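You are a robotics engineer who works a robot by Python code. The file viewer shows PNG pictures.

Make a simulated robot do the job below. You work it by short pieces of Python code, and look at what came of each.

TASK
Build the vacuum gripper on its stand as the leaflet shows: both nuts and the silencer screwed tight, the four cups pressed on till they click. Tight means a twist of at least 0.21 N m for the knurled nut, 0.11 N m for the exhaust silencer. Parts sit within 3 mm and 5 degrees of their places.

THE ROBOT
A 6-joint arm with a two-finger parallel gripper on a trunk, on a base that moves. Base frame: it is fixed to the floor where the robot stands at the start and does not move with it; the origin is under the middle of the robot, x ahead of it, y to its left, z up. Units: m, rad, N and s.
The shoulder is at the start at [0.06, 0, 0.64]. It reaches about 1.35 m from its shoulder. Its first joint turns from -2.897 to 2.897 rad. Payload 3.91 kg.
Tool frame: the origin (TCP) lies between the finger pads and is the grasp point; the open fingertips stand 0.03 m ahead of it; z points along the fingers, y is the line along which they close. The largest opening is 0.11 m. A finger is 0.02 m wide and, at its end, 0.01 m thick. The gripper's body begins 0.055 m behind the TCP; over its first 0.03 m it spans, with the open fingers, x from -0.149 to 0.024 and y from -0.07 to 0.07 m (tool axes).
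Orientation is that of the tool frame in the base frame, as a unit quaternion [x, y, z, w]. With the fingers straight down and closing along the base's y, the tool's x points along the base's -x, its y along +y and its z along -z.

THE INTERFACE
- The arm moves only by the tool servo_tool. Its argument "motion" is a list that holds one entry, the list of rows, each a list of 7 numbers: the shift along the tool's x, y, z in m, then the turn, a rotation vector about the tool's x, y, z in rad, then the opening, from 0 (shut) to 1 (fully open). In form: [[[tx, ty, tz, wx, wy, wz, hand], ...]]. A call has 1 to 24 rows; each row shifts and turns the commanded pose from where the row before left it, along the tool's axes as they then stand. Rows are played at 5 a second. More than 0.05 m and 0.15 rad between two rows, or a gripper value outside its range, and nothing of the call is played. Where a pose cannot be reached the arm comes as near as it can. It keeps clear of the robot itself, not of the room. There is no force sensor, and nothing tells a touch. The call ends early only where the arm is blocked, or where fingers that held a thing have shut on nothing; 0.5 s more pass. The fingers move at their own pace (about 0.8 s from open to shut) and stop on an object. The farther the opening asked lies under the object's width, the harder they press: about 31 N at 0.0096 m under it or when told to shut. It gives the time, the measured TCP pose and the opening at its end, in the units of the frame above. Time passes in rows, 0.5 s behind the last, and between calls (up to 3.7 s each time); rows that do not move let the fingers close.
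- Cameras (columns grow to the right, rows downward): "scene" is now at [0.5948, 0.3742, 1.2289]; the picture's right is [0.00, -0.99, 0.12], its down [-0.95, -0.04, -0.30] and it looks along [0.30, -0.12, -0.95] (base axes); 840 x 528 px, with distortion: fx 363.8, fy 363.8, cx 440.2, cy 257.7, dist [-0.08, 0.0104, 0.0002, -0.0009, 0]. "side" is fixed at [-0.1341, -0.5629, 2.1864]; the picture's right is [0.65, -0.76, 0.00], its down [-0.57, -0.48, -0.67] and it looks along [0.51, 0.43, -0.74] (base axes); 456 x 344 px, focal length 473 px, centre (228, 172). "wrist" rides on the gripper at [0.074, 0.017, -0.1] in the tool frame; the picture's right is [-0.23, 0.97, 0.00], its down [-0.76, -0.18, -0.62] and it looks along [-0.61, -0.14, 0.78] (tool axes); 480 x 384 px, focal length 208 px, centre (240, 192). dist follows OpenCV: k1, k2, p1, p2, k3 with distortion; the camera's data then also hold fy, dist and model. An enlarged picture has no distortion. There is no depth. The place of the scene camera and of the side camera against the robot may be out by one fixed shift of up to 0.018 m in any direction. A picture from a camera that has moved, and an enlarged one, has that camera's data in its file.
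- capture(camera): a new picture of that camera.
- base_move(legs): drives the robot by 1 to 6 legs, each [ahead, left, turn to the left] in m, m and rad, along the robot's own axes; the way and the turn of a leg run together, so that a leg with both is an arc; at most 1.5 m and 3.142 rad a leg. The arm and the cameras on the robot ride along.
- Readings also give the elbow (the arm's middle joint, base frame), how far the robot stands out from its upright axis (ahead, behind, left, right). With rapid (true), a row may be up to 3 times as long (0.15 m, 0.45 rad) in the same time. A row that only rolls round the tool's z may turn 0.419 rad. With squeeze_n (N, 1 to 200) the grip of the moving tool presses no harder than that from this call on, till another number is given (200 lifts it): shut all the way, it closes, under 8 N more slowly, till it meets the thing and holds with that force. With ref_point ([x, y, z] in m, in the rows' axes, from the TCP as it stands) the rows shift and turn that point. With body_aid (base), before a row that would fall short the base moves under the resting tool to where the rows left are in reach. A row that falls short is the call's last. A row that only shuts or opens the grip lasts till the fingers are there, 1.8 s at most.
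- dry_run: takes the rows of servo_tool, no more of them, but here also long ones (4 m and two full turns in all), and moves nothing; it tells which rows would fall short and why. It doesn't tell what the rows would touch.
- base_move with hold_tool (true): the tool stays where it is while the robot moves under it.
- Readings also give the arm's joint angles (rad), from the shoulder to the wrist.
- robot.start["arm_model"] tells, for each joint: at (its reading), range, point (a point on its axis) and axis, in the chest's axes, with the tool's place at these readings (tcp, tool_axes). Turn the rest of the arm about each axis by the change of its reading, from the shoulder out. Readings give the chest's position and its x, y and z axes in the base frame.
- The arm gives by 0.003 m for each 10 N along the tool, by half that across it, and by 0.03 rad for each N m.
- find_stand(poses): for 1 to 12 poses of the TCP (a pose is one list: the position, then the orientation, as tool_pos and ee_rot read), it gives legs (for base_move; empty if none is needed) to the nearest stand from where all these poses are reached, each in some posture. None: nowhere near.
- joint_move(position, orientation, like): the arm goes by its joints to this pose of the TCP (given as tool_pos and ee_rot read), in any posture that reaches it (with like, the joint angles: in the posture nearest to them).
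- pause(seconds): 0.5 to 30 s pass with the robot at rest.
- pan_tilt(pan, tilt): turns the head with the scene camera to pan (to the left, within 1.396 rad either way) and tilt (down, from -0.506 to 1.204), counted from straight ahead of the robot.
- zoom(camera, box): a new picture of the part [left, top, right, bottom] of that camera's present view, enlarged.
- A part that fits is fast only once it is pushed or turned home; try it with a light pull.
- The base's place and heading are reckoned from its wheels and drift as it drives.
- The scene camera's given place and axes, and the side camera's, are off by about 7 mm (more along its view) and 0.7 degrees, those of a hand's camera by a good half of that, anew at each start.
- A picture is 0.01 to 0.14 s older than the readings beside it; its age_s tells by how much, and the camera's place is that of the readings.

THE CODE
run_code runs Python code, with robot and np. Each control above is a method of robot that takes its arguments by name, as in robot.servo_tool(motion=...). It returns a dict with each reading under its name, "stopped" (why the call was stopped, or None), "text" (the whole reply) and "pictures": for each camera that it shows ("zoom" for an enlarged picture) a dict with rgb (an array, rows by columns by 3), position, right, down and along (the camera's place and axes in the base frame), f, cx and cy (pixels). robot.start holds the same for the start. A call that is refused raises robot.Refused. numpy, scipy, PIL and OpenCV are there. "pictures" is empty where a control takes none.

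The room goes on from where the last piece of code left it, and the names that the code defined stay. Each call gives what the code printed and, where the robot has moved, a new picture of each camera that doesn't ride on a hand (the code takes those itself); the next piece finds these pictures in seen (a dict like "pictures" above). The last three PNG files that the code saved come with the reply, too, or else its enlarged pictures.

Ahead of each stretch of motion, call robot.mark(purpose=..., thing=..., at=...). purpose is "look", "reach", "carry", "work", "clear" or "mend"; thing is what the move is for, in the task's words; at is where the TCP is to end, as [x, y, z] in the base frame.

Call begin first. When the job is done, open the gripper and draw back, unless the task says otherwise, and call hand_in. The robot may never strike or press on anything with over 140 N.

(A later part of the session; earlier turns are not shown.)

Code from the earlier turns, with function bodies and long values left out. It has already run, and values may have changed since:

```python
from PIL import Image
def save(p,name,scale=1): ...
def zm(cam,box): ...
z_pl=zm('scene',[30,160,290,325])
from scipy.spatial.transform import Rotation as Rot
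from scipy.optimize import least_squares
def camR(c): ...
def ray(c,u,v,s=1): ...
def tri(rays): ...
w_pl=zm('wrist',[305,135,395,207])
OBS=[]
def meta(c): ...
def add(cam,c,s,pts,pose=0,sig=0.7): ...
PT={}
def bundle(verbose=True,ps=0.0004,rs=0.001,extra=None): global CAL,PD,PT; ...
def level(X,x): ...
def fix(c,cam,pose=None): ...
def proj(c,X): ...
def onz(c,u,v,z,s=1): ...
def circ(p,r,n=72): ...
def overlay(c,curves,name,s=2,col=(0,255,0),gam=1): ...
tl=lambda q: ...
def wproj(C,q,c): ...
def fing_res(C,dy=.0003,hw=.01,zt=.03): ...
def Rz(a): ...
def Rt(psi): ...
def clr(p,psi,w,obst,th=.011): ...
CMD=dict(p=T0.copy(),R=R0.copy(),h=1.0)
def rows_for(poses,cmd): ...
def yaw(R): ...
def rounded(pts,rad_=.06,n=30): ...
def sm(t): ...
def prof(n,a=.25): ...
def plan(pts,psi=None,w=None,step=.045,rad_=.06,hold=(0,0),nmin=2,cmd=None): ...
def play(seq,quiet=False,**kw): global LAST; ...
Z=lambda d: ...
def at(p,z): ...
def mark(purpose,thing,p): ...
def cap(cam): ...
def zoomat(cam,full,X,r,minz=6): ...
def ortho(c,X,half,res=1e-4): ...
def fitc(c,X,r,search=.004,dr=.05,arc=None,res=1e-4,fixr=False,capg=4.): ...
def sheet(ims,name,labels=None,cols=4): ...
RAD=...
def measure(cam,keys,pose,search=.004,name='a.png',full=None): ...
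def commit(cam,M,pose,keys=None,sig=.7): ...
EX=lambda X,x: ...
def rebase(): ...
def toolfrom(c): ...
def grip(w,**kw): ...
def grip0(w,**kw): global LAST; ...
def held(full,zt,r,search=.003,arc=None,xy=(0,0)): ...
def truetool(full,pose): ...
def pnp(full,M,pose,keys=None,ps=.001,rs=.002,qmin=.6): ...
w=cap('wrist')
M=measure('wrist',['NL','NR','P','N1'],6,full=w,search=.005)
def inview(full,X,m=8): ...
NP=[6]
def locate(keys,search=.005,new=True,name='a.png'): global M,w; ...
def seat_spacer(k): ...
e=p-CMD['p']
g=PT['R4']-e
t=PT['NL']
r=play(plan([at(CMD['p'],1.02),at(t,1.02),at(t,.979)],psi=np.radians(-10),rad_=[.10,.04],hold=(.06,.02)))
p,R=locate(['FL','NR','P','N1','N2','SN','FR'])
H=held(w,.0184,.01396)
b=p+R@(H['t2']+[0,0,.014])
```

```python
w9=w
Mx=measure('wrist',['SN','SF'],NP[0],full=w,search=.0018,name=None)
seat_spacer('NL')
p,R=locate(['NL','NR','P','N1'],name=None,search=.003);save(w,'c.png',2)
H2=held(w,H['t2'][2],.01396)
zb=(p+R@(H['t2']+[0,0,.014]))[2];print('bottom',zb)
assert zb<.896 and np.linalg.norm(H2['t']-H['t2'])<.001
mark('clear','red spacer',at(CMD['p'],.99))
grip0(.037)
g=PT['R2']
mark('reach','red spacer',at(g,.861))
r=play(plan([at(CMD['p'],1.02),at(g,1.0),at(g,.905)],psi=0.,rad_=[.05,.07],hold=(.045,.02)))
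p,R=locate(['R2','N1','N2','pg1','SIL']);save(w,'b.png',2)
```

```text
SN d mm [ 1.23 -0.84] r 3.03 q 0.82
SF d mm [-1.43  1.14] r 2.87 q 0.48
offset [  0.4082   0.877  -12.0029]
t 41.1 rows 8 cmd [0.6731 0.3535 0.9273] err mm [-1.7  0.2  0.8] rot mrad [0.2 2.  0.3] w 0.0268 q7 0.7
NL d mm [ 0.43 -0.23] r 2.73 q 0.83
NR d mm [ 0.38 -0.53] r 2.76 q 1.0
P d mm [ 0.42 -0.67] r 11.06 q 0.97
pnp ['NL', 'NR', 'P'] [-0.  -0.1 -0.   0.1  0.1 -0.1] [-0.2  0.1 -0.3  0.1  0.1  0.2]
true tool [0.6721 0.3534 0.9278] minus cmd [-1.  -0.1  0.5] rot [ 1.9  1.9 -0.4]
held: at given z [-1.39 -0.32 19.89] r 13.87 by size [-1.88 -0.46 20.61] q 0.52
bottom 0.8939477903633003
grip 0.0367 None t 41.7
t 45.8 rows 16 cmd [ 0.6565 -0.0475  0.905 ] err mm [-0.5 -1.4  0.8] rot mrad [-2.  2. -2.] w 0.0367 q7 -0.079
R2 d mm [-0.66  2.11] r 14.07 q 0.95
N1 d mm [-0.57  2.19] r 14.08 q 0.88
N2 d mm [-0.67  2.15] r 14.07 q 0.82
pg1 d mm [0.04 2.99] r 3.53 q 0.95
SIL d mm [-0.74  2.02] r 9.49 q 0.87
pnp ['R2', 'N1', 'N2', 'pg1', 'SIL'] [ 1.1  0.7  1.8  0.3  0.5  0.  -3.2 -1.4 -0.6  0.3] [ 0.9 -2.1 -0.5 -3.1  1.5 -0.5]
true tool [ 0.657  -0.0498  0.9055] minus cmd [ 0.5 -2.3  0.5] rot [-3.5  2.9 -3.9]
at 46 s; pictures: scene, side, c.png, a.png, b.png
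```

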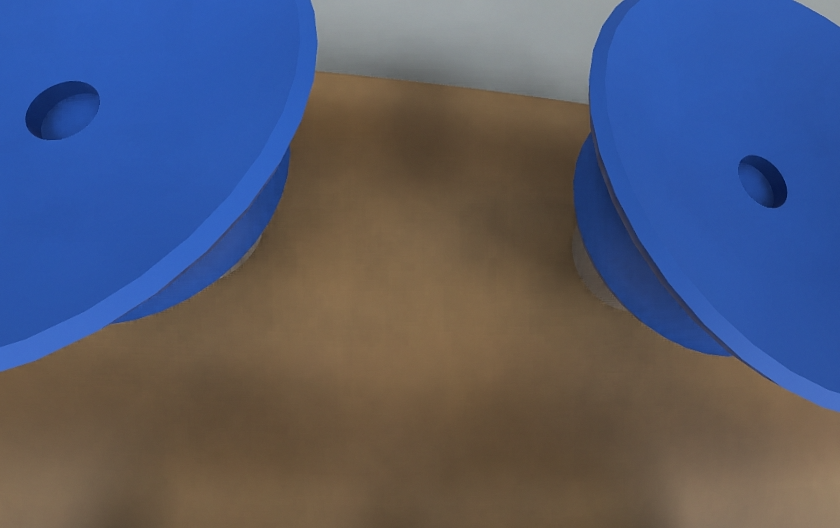

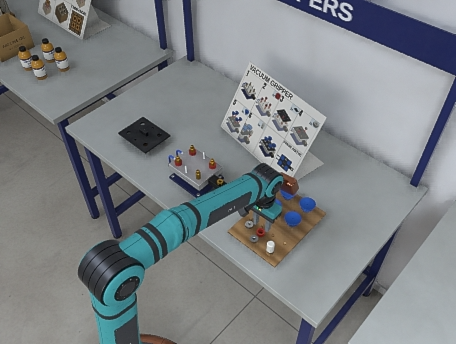

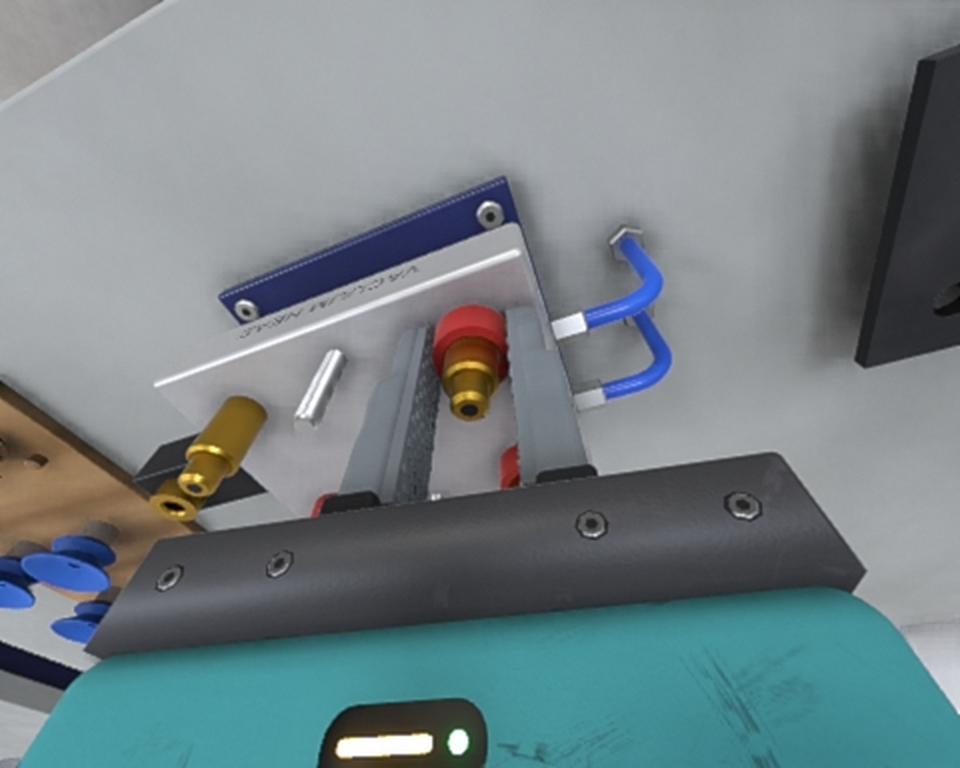

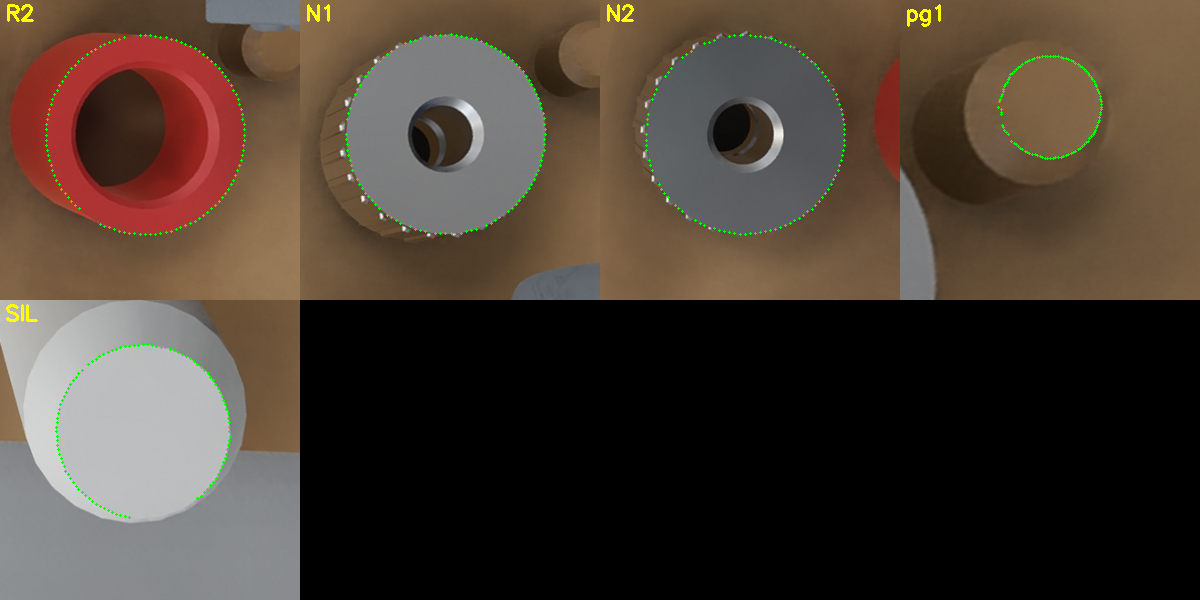

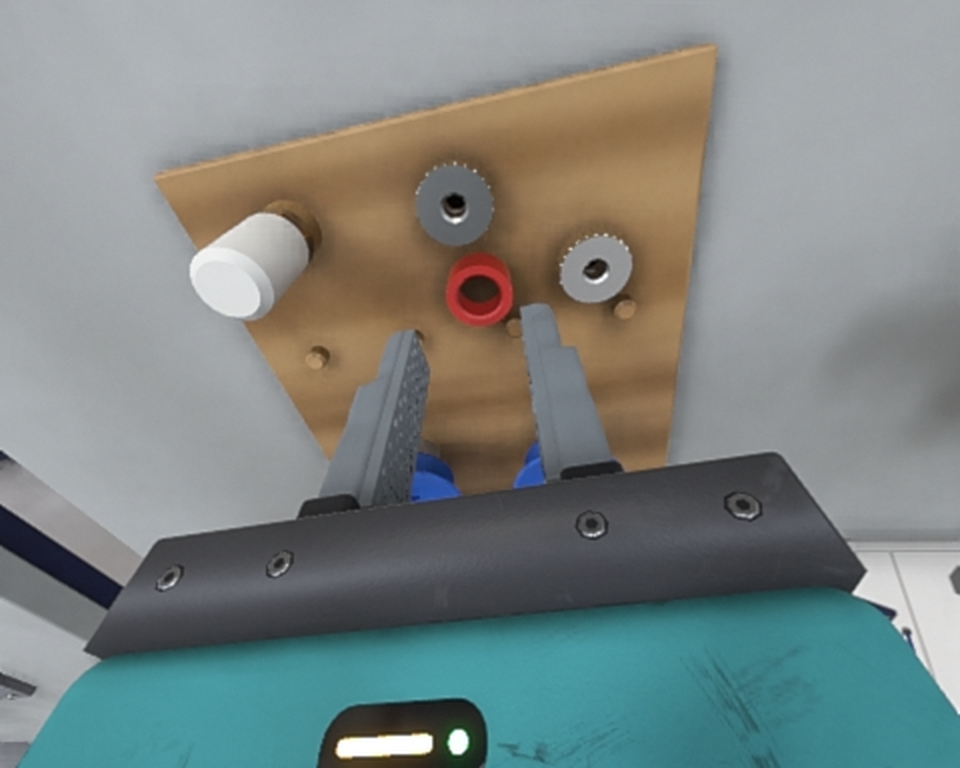

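```python
e=(p-CMD['p'])*[1,.6,1];g=PT['R2']-e
r=play(plan([at(g,.885),at(g,g[2]+.0188)],step=.02,rad_=.02))
r=grip0(0)
assert .022<r['width']<.03
t=PT['NR']
mark('carry','red spacer',at(t,.927))
r=play(plan([at(CMD['p'],1.02),at(t,1.02),at(t,.979)],psi=np.radians(35),rad_=[.10,.04],hold=(.05,.02)))
p,R=locate(['FL','NL','P','FR']);save(w,'b.png',2)
H=held(w,.0184,.01396);b=p+R@(H['t2']+[0,0,.014]);print((PT['NR']-b)*1000)
overlay(fix(H['z'],'wrist',NP[0]),[circ(PT['NR']-Z(d),r_) for d,r_ in ((.0125,.009),(.0017,.006))]+[circ(b,.014)],'c.png',1.5);
```

```text
t 47.0 rows 4 cmd [ 0.656  -0.0461  0.8605] err mm [-0.7  1.9 -0. ] rot mrad [-2.  2. -2.] w 0.0367 q7 -0.072
grip 0.0264 None t 47.9
t 51.7 rows 14 cmd [0.6686 0.2487 0.979 ] err mm [0.6 0.3 0.4] rot mrad [ 0.7  4.4 -1.5] w 0.0264 q7 -0.218
NL d mm [-0.02 -0.19] r 2.71 q 1.0
P d mm [ 0.16 -0.29] r 11.08 q 0.98
FR d mm [ 2.64 -1.74] r 2.26 q 0.38
pnp ['NL', 'P'] [-0.   0.1  0.1 -0.1] [-0.   0.2 -0.1  0.4  0.2 -0.5]
true tool [0.6691 0.2488 0.9799] minus cmd [0.6 0.1 0.9] rot [-0.8  2.1 -3.2]
held: at given z [-0.18 -0.34 18.4 ] r 14.06 by size [ 0.39 -0.19 17.56] q 0.79
[ -0.2861   0.3229 -14.4117]
at 52 s; pictures: scene, side, a.png, b.png, c.png
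```

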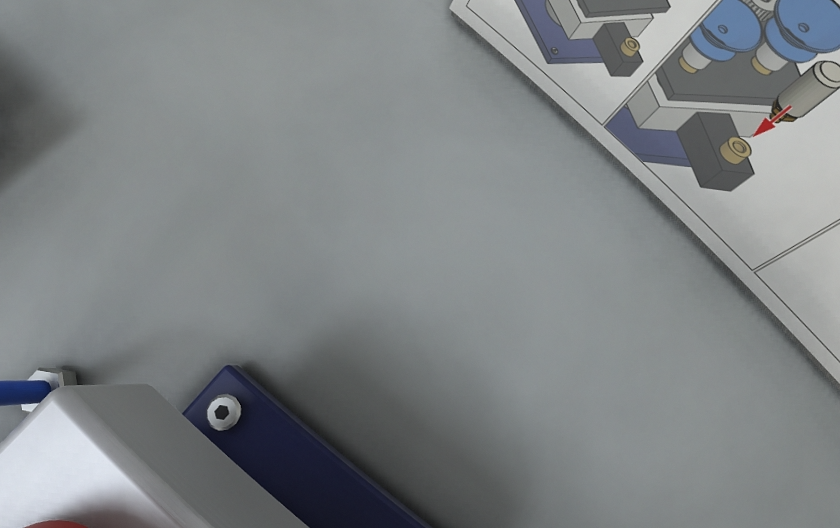

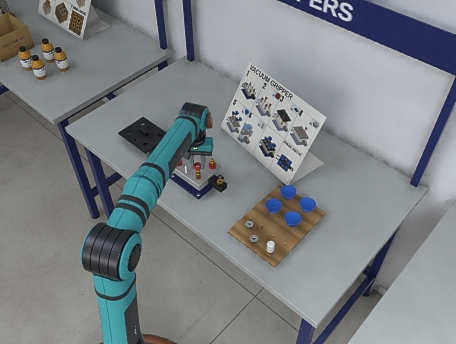

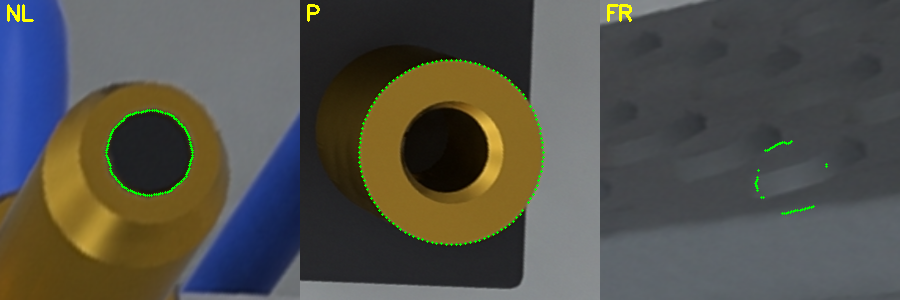

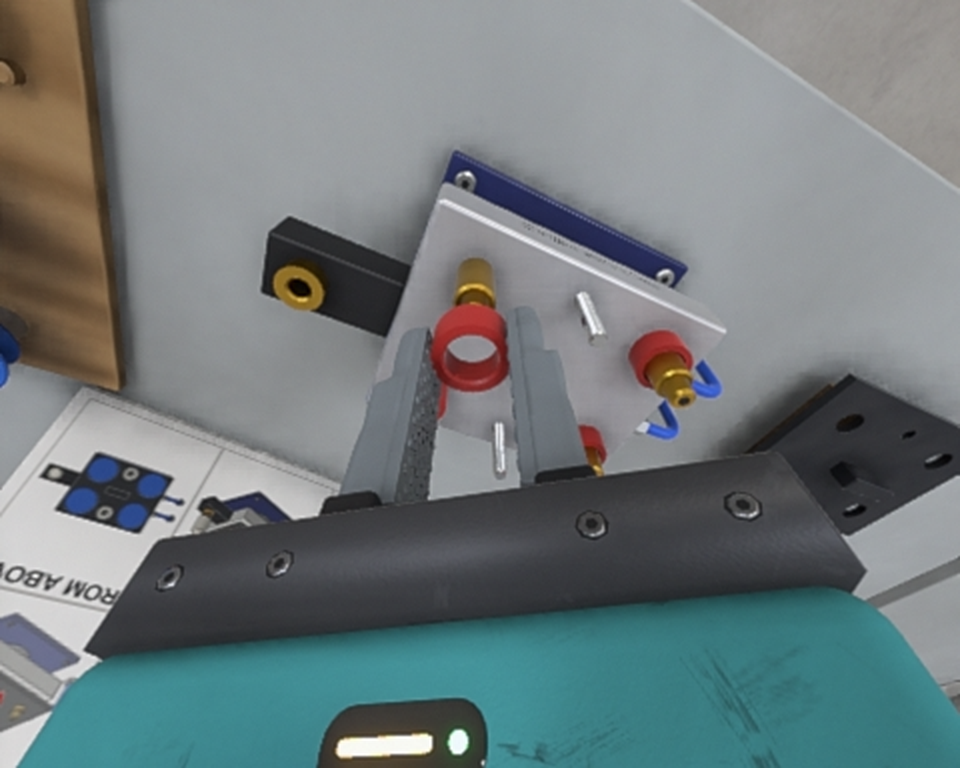

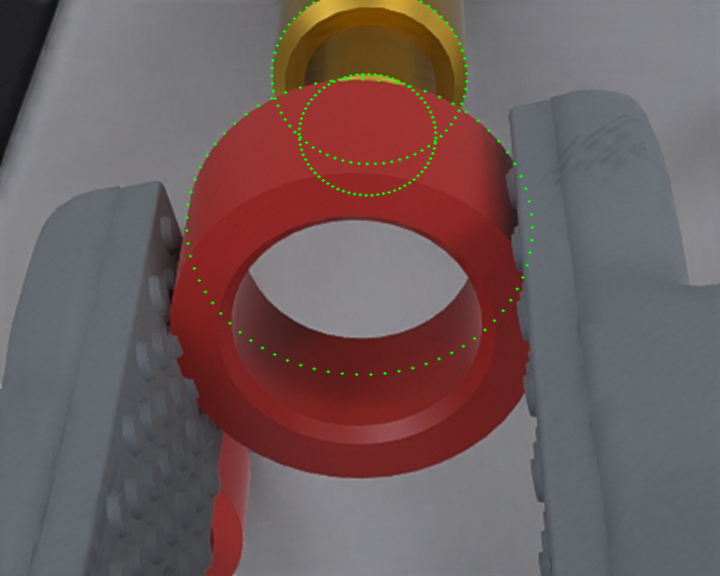

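```python
Mx=measure('wrist',['SN','SF'],NP[0],full=w,search=.001,name=None);commit('wrist',Mx,NP[0],[k for k in Mx if Mx[k]['q']>.75 and abs(Mx[k]['r']-.003)<.0001])
seat_spacer('NR')
p,R=locate(['NL','NR','P'],name=None,search=.003);save(w,'c.png',2)
H2=held(w,H['t2'][2],.01396)
zb=(p+R@(H['t2']+[0,0,.014]))[2];print('bottom',zb)
assert zb<.896 and np.linalg.norm(H2['t']-H['t2'])<.0012
mark('clear','red spacer',at(CMD['p'],.99))
grip0(.036)
g=np.mean([PT[k] for k in('hFL','hFR','hNL','hNR')],0)
v=PT['hFL']+PT['hNL']-PT['hFR']-PT['hNR'];pa=np.arctan2(v[1],v[0]);print(g,np.degrees(pa))
mark('reach','black plate',at(g,.884))
r=play(plan([at(CMD['p'],1.02),at(g,1.02),at(g,.94)],psi=pa,rad_=[.05,.06],hold=(.045,.02)))
for k in('hFL','hFR','hNL','hNR'):RAD[k]=.0098
RAD['hSF']=RAD['hSN']=.005
NP[0]+=1;w=cap('wrist');overlay(w,[],'b.png',2,gam=.7)
M=measure('wrist',[k for k in('hFL','hFR','hNL','hNR','hSF','hSN') if inview(w,PT[k])],NP[0],full=w)
```

```text
SN d mm [0.02 0.42] r 3.01 q 0.9
SF d mm [0.81 0.27] r 3.0 q 0.77
offset [ -0.2861   0.3229 -14.4117]
t 53.6 rows 8 cmd [0.6683 0.249  0.9249] err mm [0.3 0.1 0.7] rot mrad [ 1.3  2.5 -3.4] w 0.0264 q7 -0.218
NR d mm [-0.93 -0.  ] r 2.73 q 0.87
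P d mm [-0.7 -0.3] r 11.09 q 0.99
pnp ['NR', 'P'] [-0.3  0.3  0.3 -0.3] [ 1.1  0.1 -0.3  0.9  0.6 -0.3]
true tool [0.6684 0.2489 0.9259] minus cmd [ 0.1 -0.1  1. ] rot [ 0.3  1.1 -2.8]
held: at given z [ 0.51 -0.13 17.56] r 14.52 by size [ 3.53  0.7  13.13] q 0.38
bottom 0.8943673214187459
grip 0.036 None t 54.2
[0.7298 0.6087 0.8506] 87.84239039560732
t 57.7 rows 15 cmd [0.7298 0.6087 0.94  ] err mm [-0.8  0.  -0.9] rot mrad [ 2.8 -2.9  0.9] w 0.0362 q7 -0.794
hFL d mm [-1.29  0.39] r 9.46 q 0.4
hFR d mm [-0.97  0.08] r 9.62 q 0.89
hNL d mm [-1.26  0.38] r 9.43 q 0.18
hNR d mm [-1.13  0.07] r 9.81 q 0.84
hSF d mm [-1.11  0.08] r 4.75 q 0.79
hSN d mm [-1.1   0.14] r 4.91 q 0.81
at 58 s; pictures: scene, side, c.png, b.png, a.png
```

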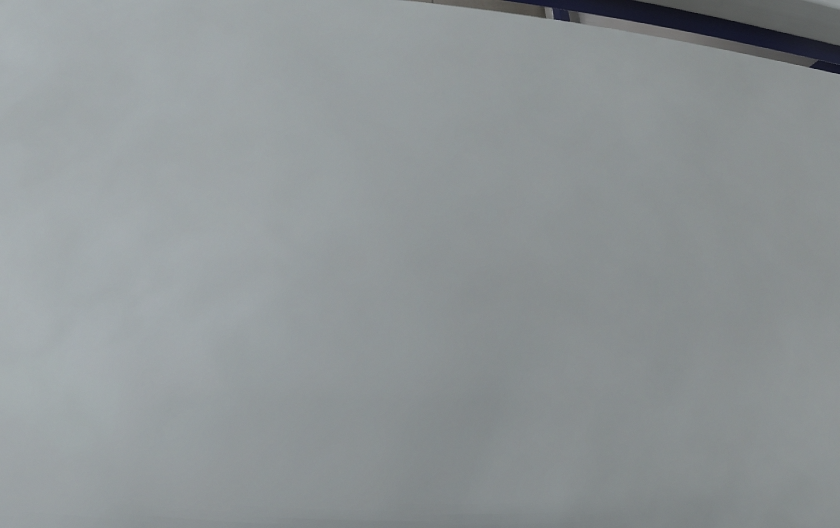

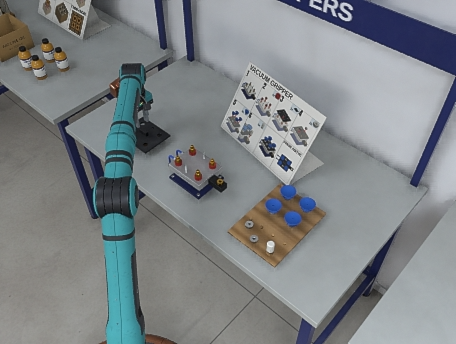

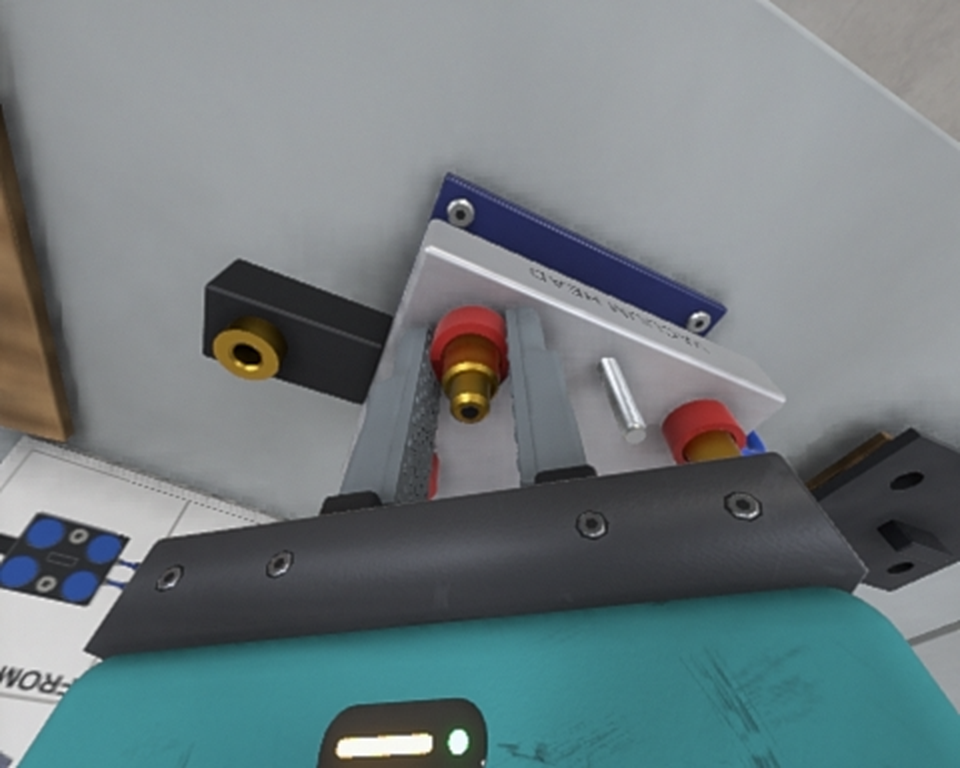

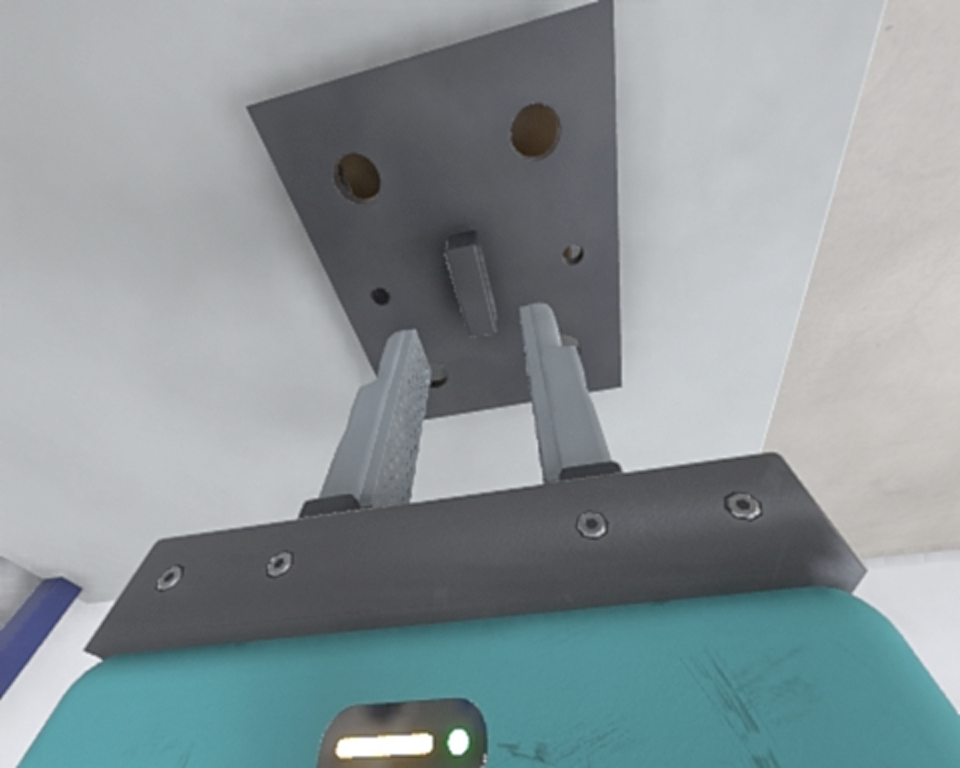

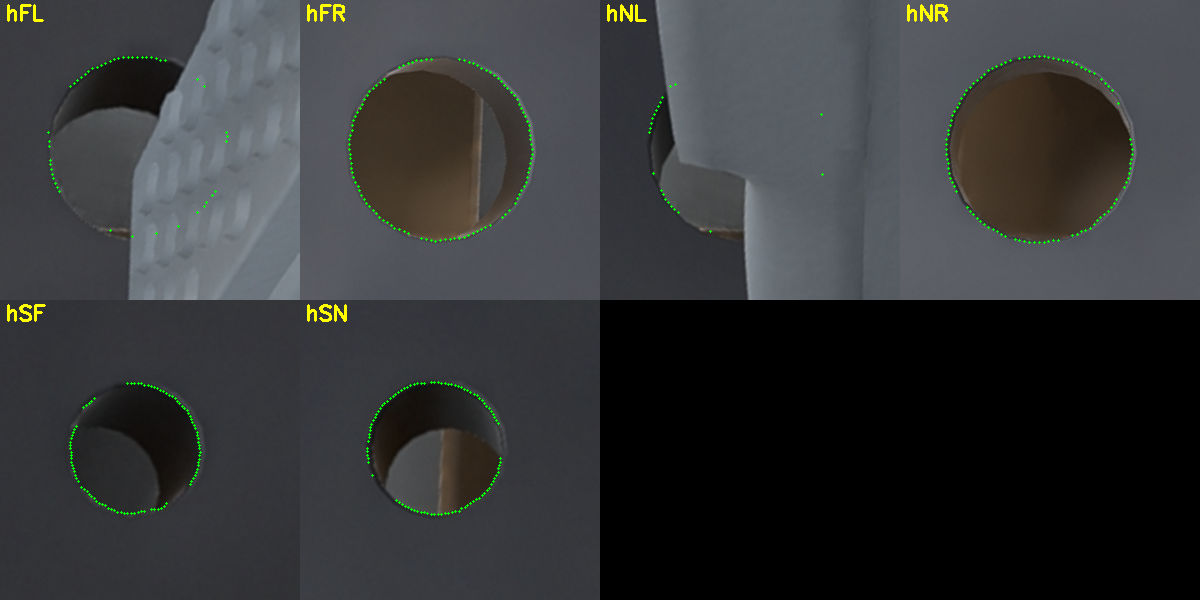

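```python
commit('wrist',M,NP[0],['hFR','hNR','hSF','hSN'],sig=1.)
OBS[:]=[o for o in OBS if not(o['k'].startswith('pg') and o['pose']==0)]
bundle(extra=EX,verbose=False,ps=.0009,rs=.002)
for k in ('FL','FR','NL','NR','SF','SN','P','hFL','hFR','hNL','hNR','hSF','hSN','gFL','gNR'):print(k,PT[k])
p,R=truetool(w,NP[0])
gc=np.mean([PT[k] for k in('hFL','hFR','hNL','hNR')],0)
e=(p-CMD['p'])*[.7,.7,1];g=gc-e
r=play(plan([at(g,.91),at(g,g[2]+.034)],step=.02,rad_=.02))
r=grip0(0,squeeze_n=200)
w=cap('wrist');overlay(w,[],'b.png',2,gam=.7);
```

```text
cost 55.55627107515294 n 186 rms px 0.27226321216581045
wrist [ 3.5 -5.8 -2.6  2.5 -2.2 -2.4] +- [0.2 0.2 0.2 1.2 1.  0.9]
scene [-0.5 -0.9 16.1  2.2 -3.4  3.3] +- [4.5 4.5 6.2 1.9 1.1 1.2]
side [ 1.3  0.2  2.9 -0.2  1.6  7.5] +- [4.5 4.5 6.3 1.8 1.6 1.1]
shs [ 10.9  -0.7 -23. ] +- [4.7 4.5 6.1]
shd [ 5.2 -2.2 -3.8] +- [5.4 5.2 6. ]
FL [0.7464 0.3498 0.9343]
FR [0.7423 0.2459 0.9342]
NL [0.6725 0.3527 0.9342]
NR [0.6684 0.2489 0.9342]
SF [0.7544 0.2974 0.9319]
SN [0.6605 0.3012 0.9319]
P [0.7024 0.1744 0.8999]
hFL [0.7683 0.6587 0.8513]
hFR [0.7644 0.5551 0.8513]
hNL [0.6945 0.6616 0.8513]
hNR [0.6905 0.558  0.8513]
hSF [0.7765 0.6066 0.8513]
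hSN [0.6826 0.6102 0.8513]
gFL [0.7369 0.6296 0.8703]
gNR [0.7209 0.5844 0.8734]
true tool [0.7283 0.6075 0.9399] minus cmd [-1.5 -1.2 -0.1] rot [ 2.3 -2.7  2.1]
t 59.5 rows 6 cmd [0.7304 0.6092 0.8854] err mm [-1.1  0.1 -1.2] rot mrad [ 1.4 -1.4  0.9] w 0.0362 q7 -0.794
grip 0.0135 None t 60.0
at 60 s; pictures: scene, side, b.png
```

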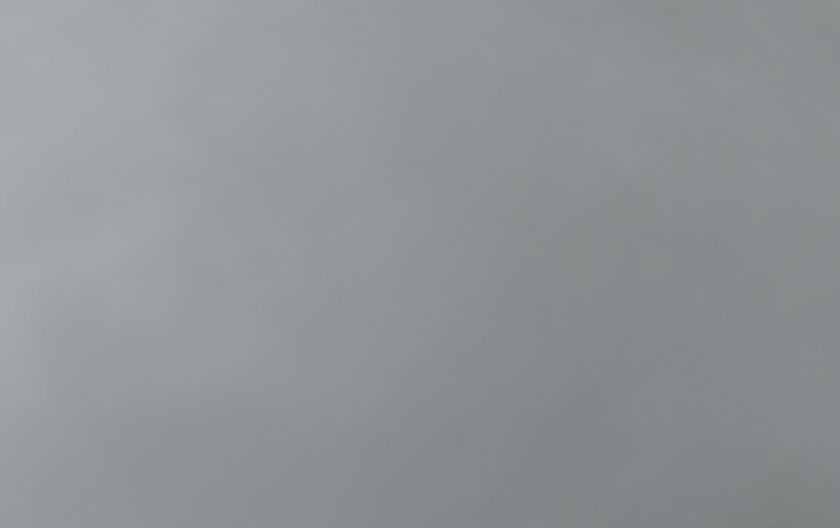

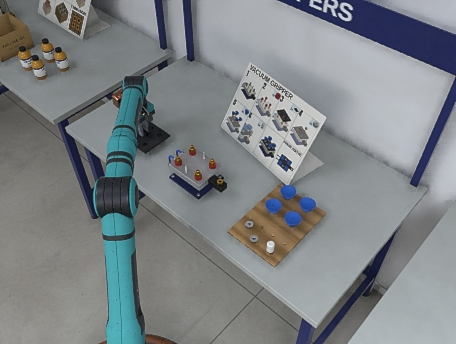

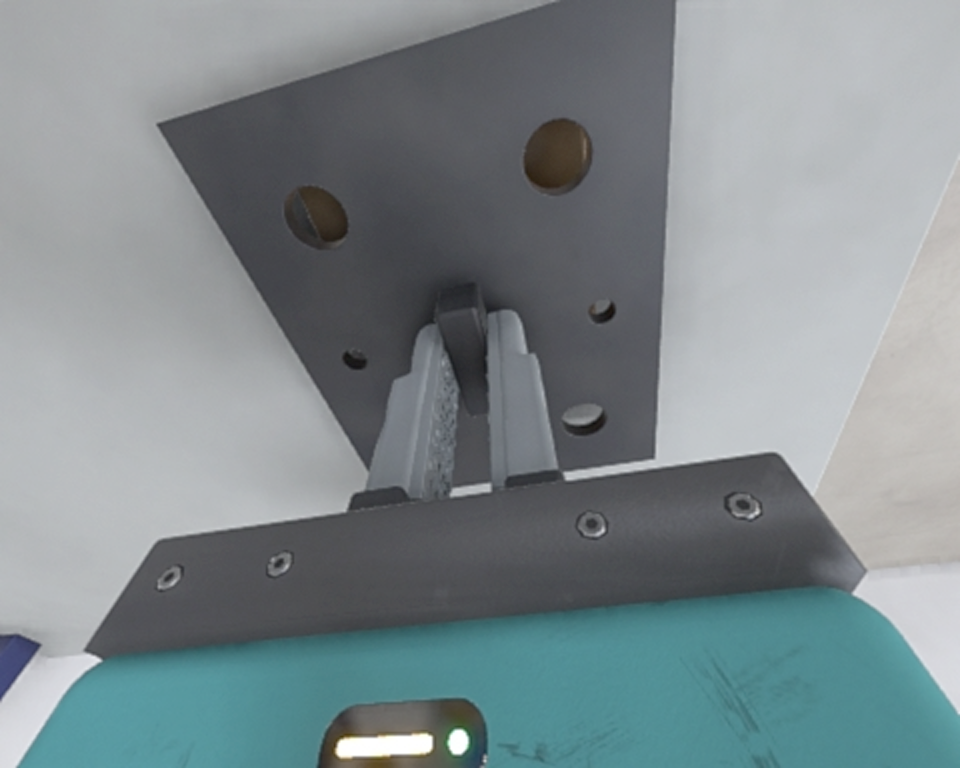

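```python
t=np.mean([PT[k] for k in('FL','FR','NL','NR')],0);SC=t.copy()
v=PT['FL']+PT['NL']-PT['FR']-PT['NR'];sa=np.arctan2(v[1],v[0]);print(t,np.degrees(sa))
mark('carry','black plate',at(t,.947))
r=play(plan([at(CMD['p'],1.025),at(t,1.025),at(t,.984)],psi=sa,step=.035,rad_=[.08,.035]))
NP[0]+=1;w=cap('wrist');overlay(w,[],'b.png',2,gam=.7)
z1=zoomat('wrist',w,PT['NR']+Z(.01),.018);z2=zoomat('wrist',w,PT['FR']+Z(.01),.018)
Image.fromarray(np.hstack([overlay(z,[],None,1.4,gam=.7) for z in(z2,z1)])).save('a.png')
```

```text
[0.7074 0.2993 0.9342] 87.73067449747931
t 63.9 rows 17 cmd [0.7074 0.2993 0.984 ] err mm [-0.4 -1.9 -0.7] rot mrad [0.  0.  2.8] w 0.0135 q7 -1.101
at 64 s; pictures: scene, side, b.png, a.png
```

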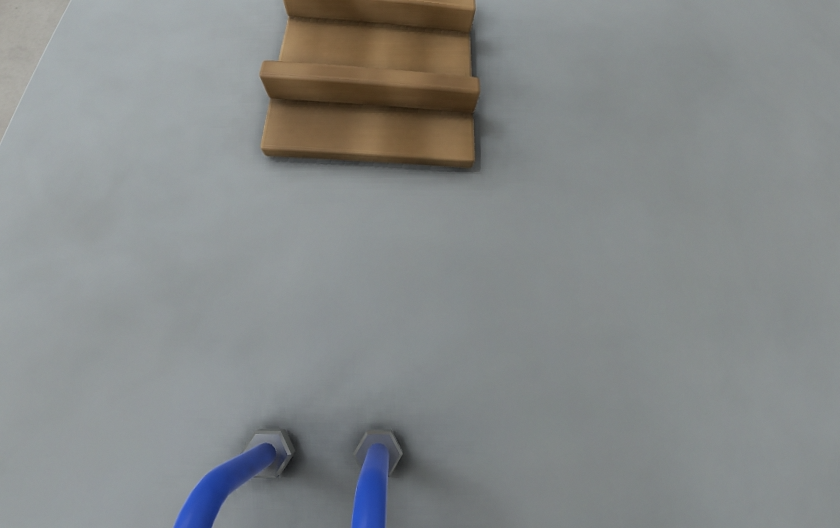

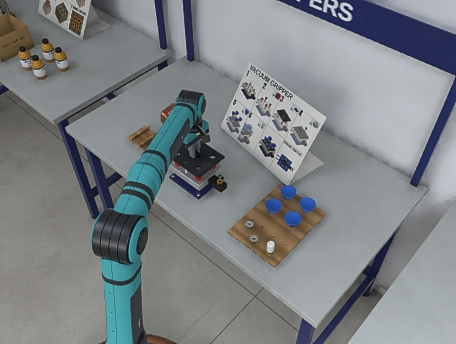

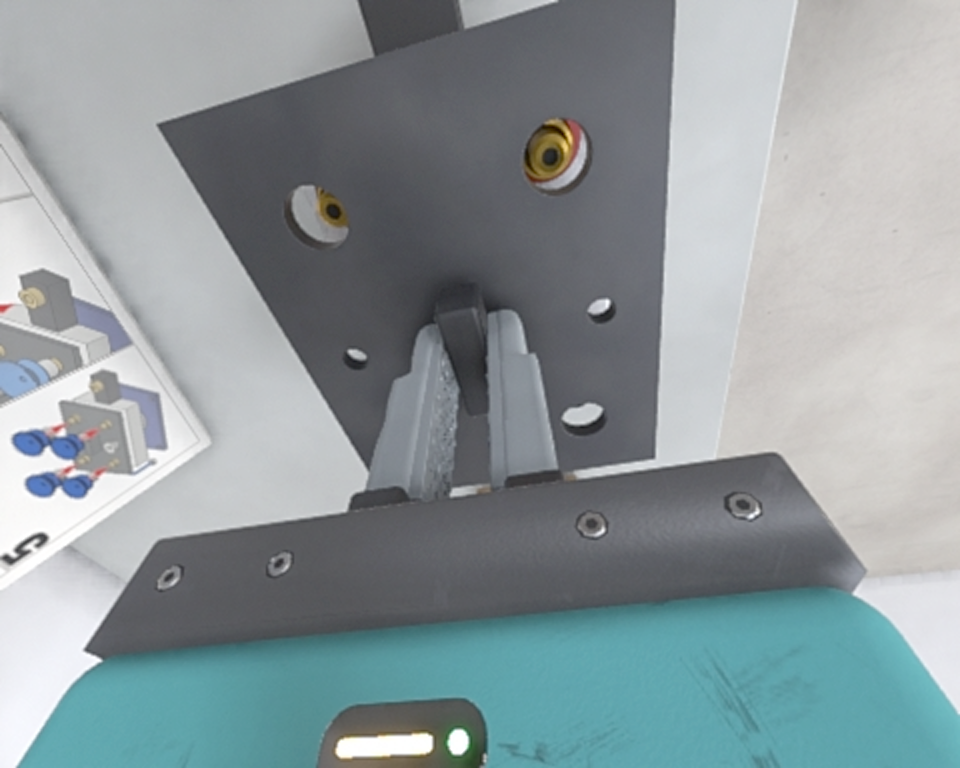

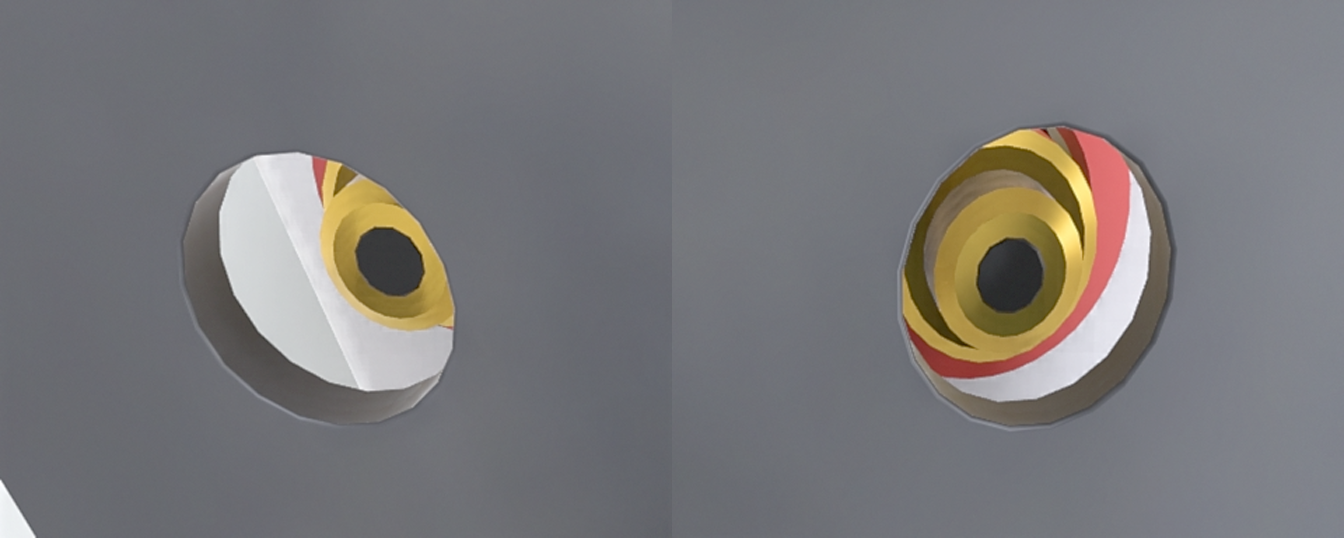

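```python
p,R=locate(['NR','FR'],new=False,name=None,search=.003)
HOLE=dict(hFL=(.037,.052),hFR=(.037,-.052),hNL=(-.037,.052),hNR=(-.037,-.052),hSF=(.047,0),hSN=(-.047,0))
def platepose(p,R,name='a.png'):
    c0=p+R@[0,0,.033];Rp=Rz(sa-np.pi/2);fs={}
    for k in('hFR','hNR','hSF','hSN','hNL'):
        X=c0+Rp@np.r_[HOLE[k],0];rr=.0048 if 'S' in k else .0096
        z=zoomat('wrist',w,X,rr+.005);c=fix(z,'wrist',NP[0]);f=fitc(c,X,rr,.002,dr=.03,capg=1.5);f['c']=meta(c);f['uv']=proj(c,f['X']);fs[k]=f;print(k,f['r'],f['q'])
    sheet([f['vis'] for f in fs.values()],name,list(fs),cols=5)
    s=least_squares(lambda x:np.concatenate([proj(f['c'],c0+x[:3]+Rot.from_rotvec(x[3:]).apply(Rp@np.r_[HOLE[k],0]))-f['uv'] for k,f in fs.items()]),np.zeros(6),x_scale=.001)
    print('res',s.fun.round(1));print('plate centre - stand centre',((c0+s.x[:3]-SC)*1000).round(2),'rot',(s.x[3:]*1000).round(1));return c0+s.x[:3],s.x[3:]
pc,pr=platepose(p,R)
```

```text
NR d mm [-1.44  0.85] r 2.7 q 0.94
FR d mm [-1.28  0.69] r 2.71 q 1.0
pnp ['NR', 'FR'] [-0.2 -0.3  0.1  0.3] [ 1.3 -0.7 -0.3 -0.1 -0.5  1.2]
true tool [0.7069 0.2968 0.9837] minus cmd [-0.5 -2.5 -0.3] rot [-0.2 -0.2  2.4]
hFR 0.009587871498089049 0.9166666666666666
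hNR 0.009696829065080396 0.7833333333333333
hSF 0.00481419466587653 0.8
hSN 0.004916132721870013 0.675
hNL 0.009590117436777568 0.6
res [-0.  -0.   0.1 -0.2  0.1  0.1 -0.4  0.3  0.2 -0.1]
plate centre - stand centre [-0.36 -2.08 15.6 ] rot [-4.6 -1.  -0.6]
at 64 s; pictures: a.png
```

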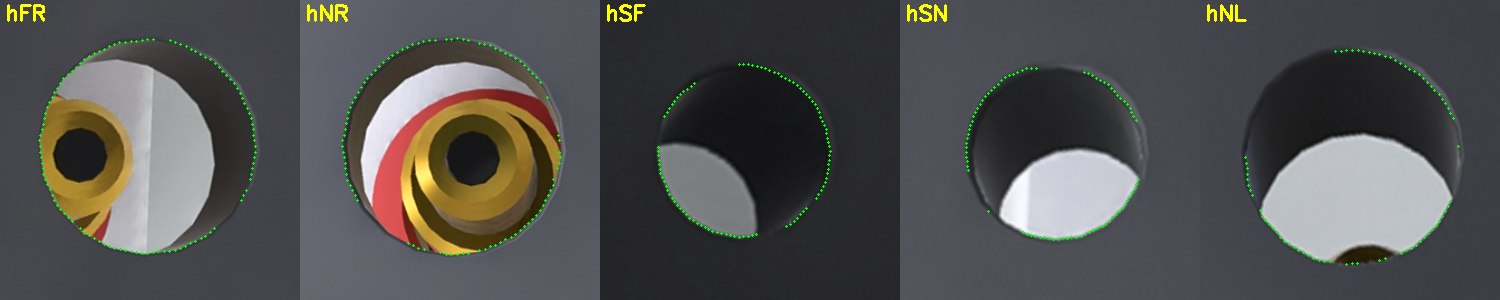

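```python
r=play(plan([CMD['p']+[.0003,.0016,-.0098]],step=.008))
p,R=locate(['NR','FR'],name=None,search=.003)
pc,pr=platepose(p,R)
```

```text
t 64.7 rows 2 cmd [0.7077 0.3009 0.9742] err mm [-1.3 -1.4 -2.2] rot mrad [0.  0.  2.8] w 0.0135 q7 -1.098
NR d mm [-1.95  0.17] r 2.75 q 1.0
FR d mm [-1.73  0.11] r 2.73 q 1.0
pnp ['NR', 'FR'] [-0.2 -0.   0.   0. ] [ 1.9 -0.1 -0.4  0.1 -0.3  0.5]
true tool [0.7069 0.2986 0.9738] minus cmd [-0.8 -2.3 -0.4] rot [ 1.7 -0.5  2.9]
hFR 0.00958805958603676 0.8416666666666667
hNR 0.009704312737749458 0.8083333333333333
hSF 0.004749369614119002 0.6583333333333333
hSN 0.004923971672917189 0.725
hNL 0.00960179867005267 0.575
res [ 0.1  0.3 -0.  -0.8  0.4  0.1  0.2  0.5 -0.8  0. ]
plate centre - stand centre [-0.4 -0.2  5.8] rot [-0.6 -0.5  1.6]
at 65 s; pictures: scene, side, a.png
```

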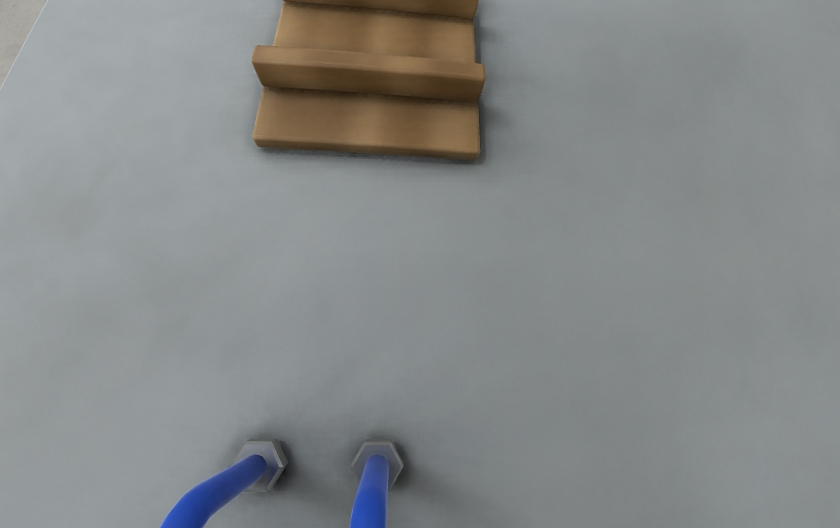

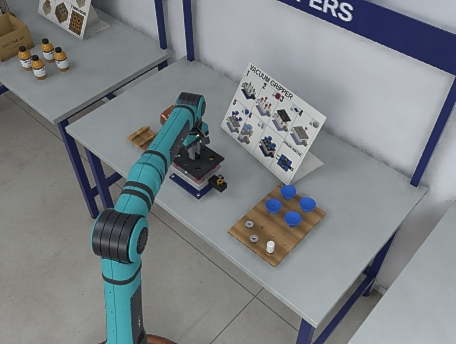

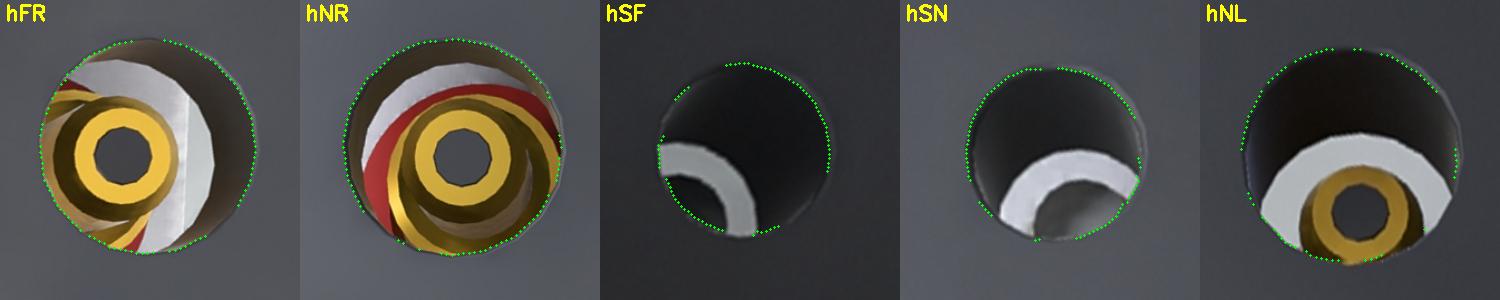

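```python
q=CMD['p']+[.0003,.0001,0]
r=play(plan([q-Z(.003),q-Z(.0256)],step=.007,rad_=.002))
p,R=locate(['NR','FR','NL','SN','SF'],name='c.png',search=.0025)
pc,pr=platepose(p,R);overlay(w,[],'b.png',2,gam=.7);
```

```text
t 66.3 rows 8 cmd [0.708  0.301  0.9486] err mm [-0.3 -0.8  0. ] rot mrad [ 1.4 -1.4  0. ] w 0.0135 q7 -1.098
NR d mm [-0.1   0.41] r 2.74 q 1.0
FR d mm [-0.12  0.37] r 2.72 q 1.0
NL d mm [-0.13  0.54] r 2.72 q 1.0
SN d mm [-0.21  0.54] r 3.03 q 1.0
SF d mm [-0.13  0.48] r 3.02 q 0.97
pnp ['NR', 'FR', 'NL', 'SN', 'SF'] [ 0.5 -0.1  0.1  0.5  0.2  0.1 -0.6 -0.4 -0.4 -0.2] [ 0.1 -0.4 -0.1 -0.5 -0.7 -0.1]
true tool [0.7075 0.2995 0.9497] minus cmd [-0.5 -1.5  1.1] rot [-0.3  1.1  2.6]
hFR 0.0097148349118067 0.43333333333333335
hNR 0.009368237154475973 0.8083333333333333
hSF 0.004908597907945136 0.39166666666666666
hSN 0.0046218841952836405 0.475
hNL 0.009246841934596305 0.45
res [ 1.2  1.4 -0.5 -1.9 -0.9 -0.3  1.3  1.4 -1.6 -0.4]
plate centre - stand centre [ -0.08   0.64 -18.08] rot [-17.8 -11.1  -9.4]
at 66 s; pictures: scene, side, c.png, a.png, b.png
```

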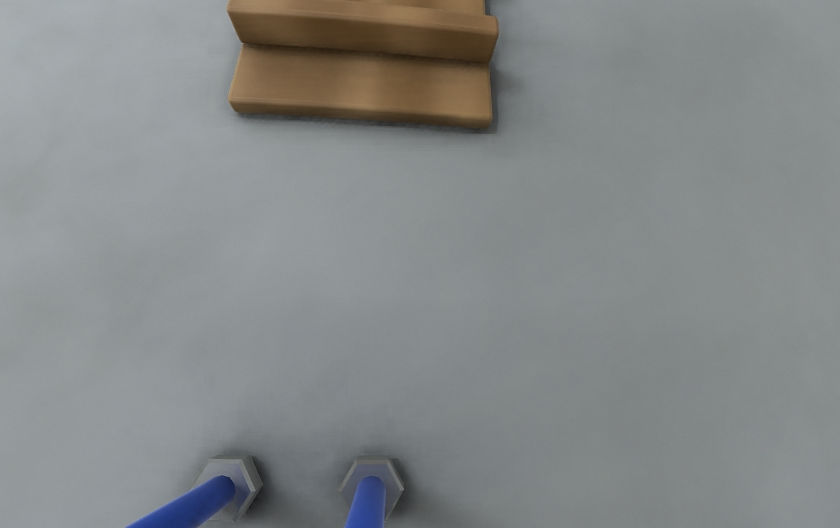

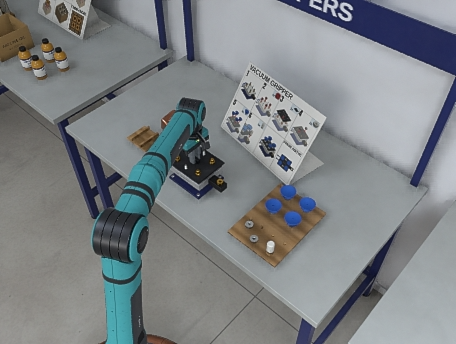

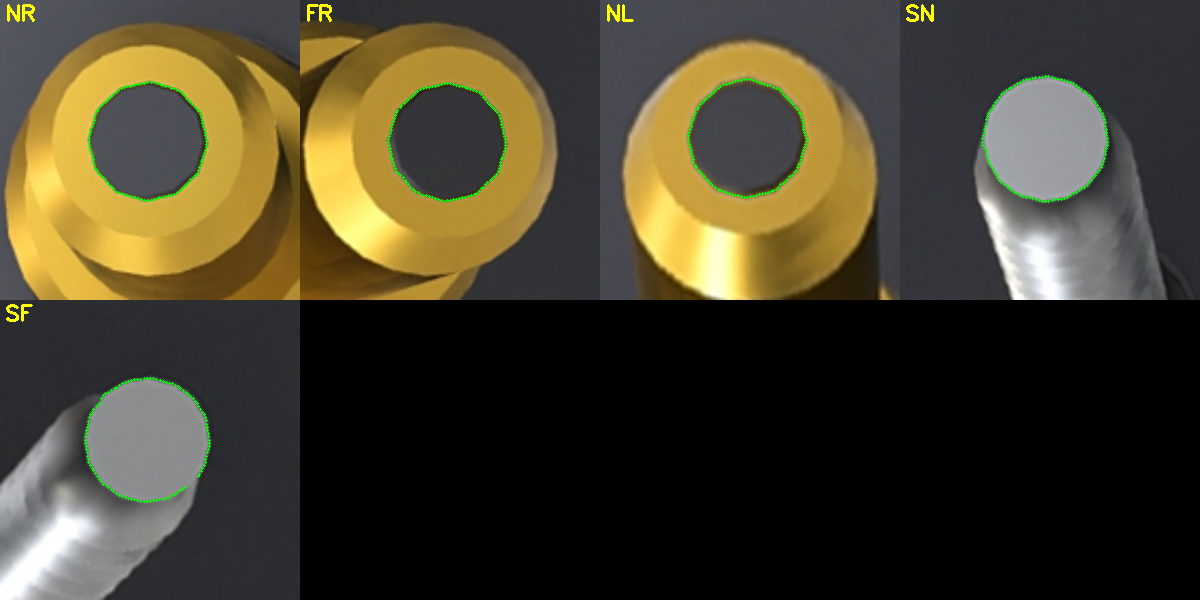

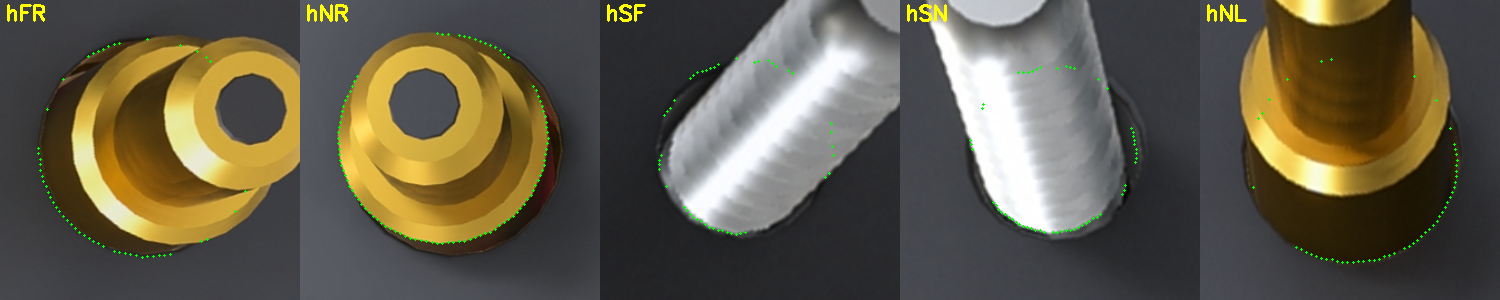

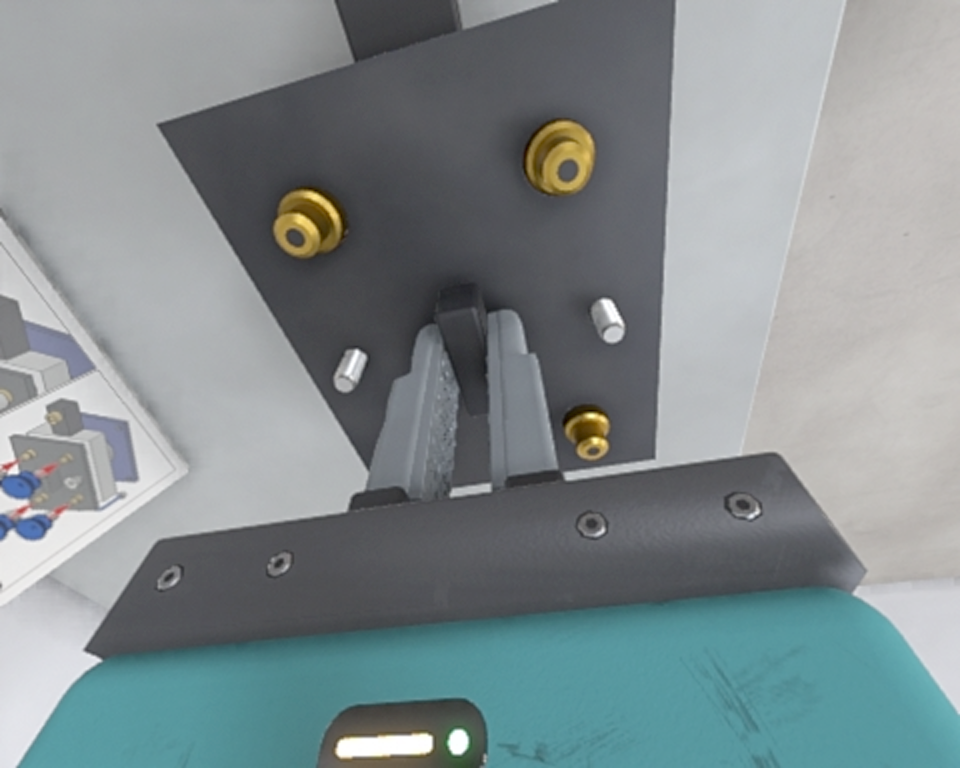

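```python
c=fix(z_pl,'scene',0)
o,d=ray(c,1112,163,1.5);X=PT['cFR'];t_=((X-o)[:2]@d[:2])/(d[:2]@d[:2]);print('thick',X[2]-(o+t_*d)[2])
o,d=ray(c,988,721,1.5);X=PT['cNR'];t_=((X-o)[:2]@d[:2])/(d[:2]@d[:2]);print('thick',X[2]-(o+t_*d)[2])
c=fix(w_pl,'wrist',0)
o,d=ray(c,1085,148,2.5);X=PT['cNL'];t_=((X-o)[:2]@d[:2])/(d[:2]@d[:2]);print('thick',X[2]-(o+t_*d)[2])
s2=zm('side',[160,138,236,200]);overlay(s2,[],'a.png',2.5,gam=.7);
```

```text
thick 0.007910508294579954
thick 0.007308943542810531
thick 0.007618072246364904
at 66 s; pictures: a.png
```

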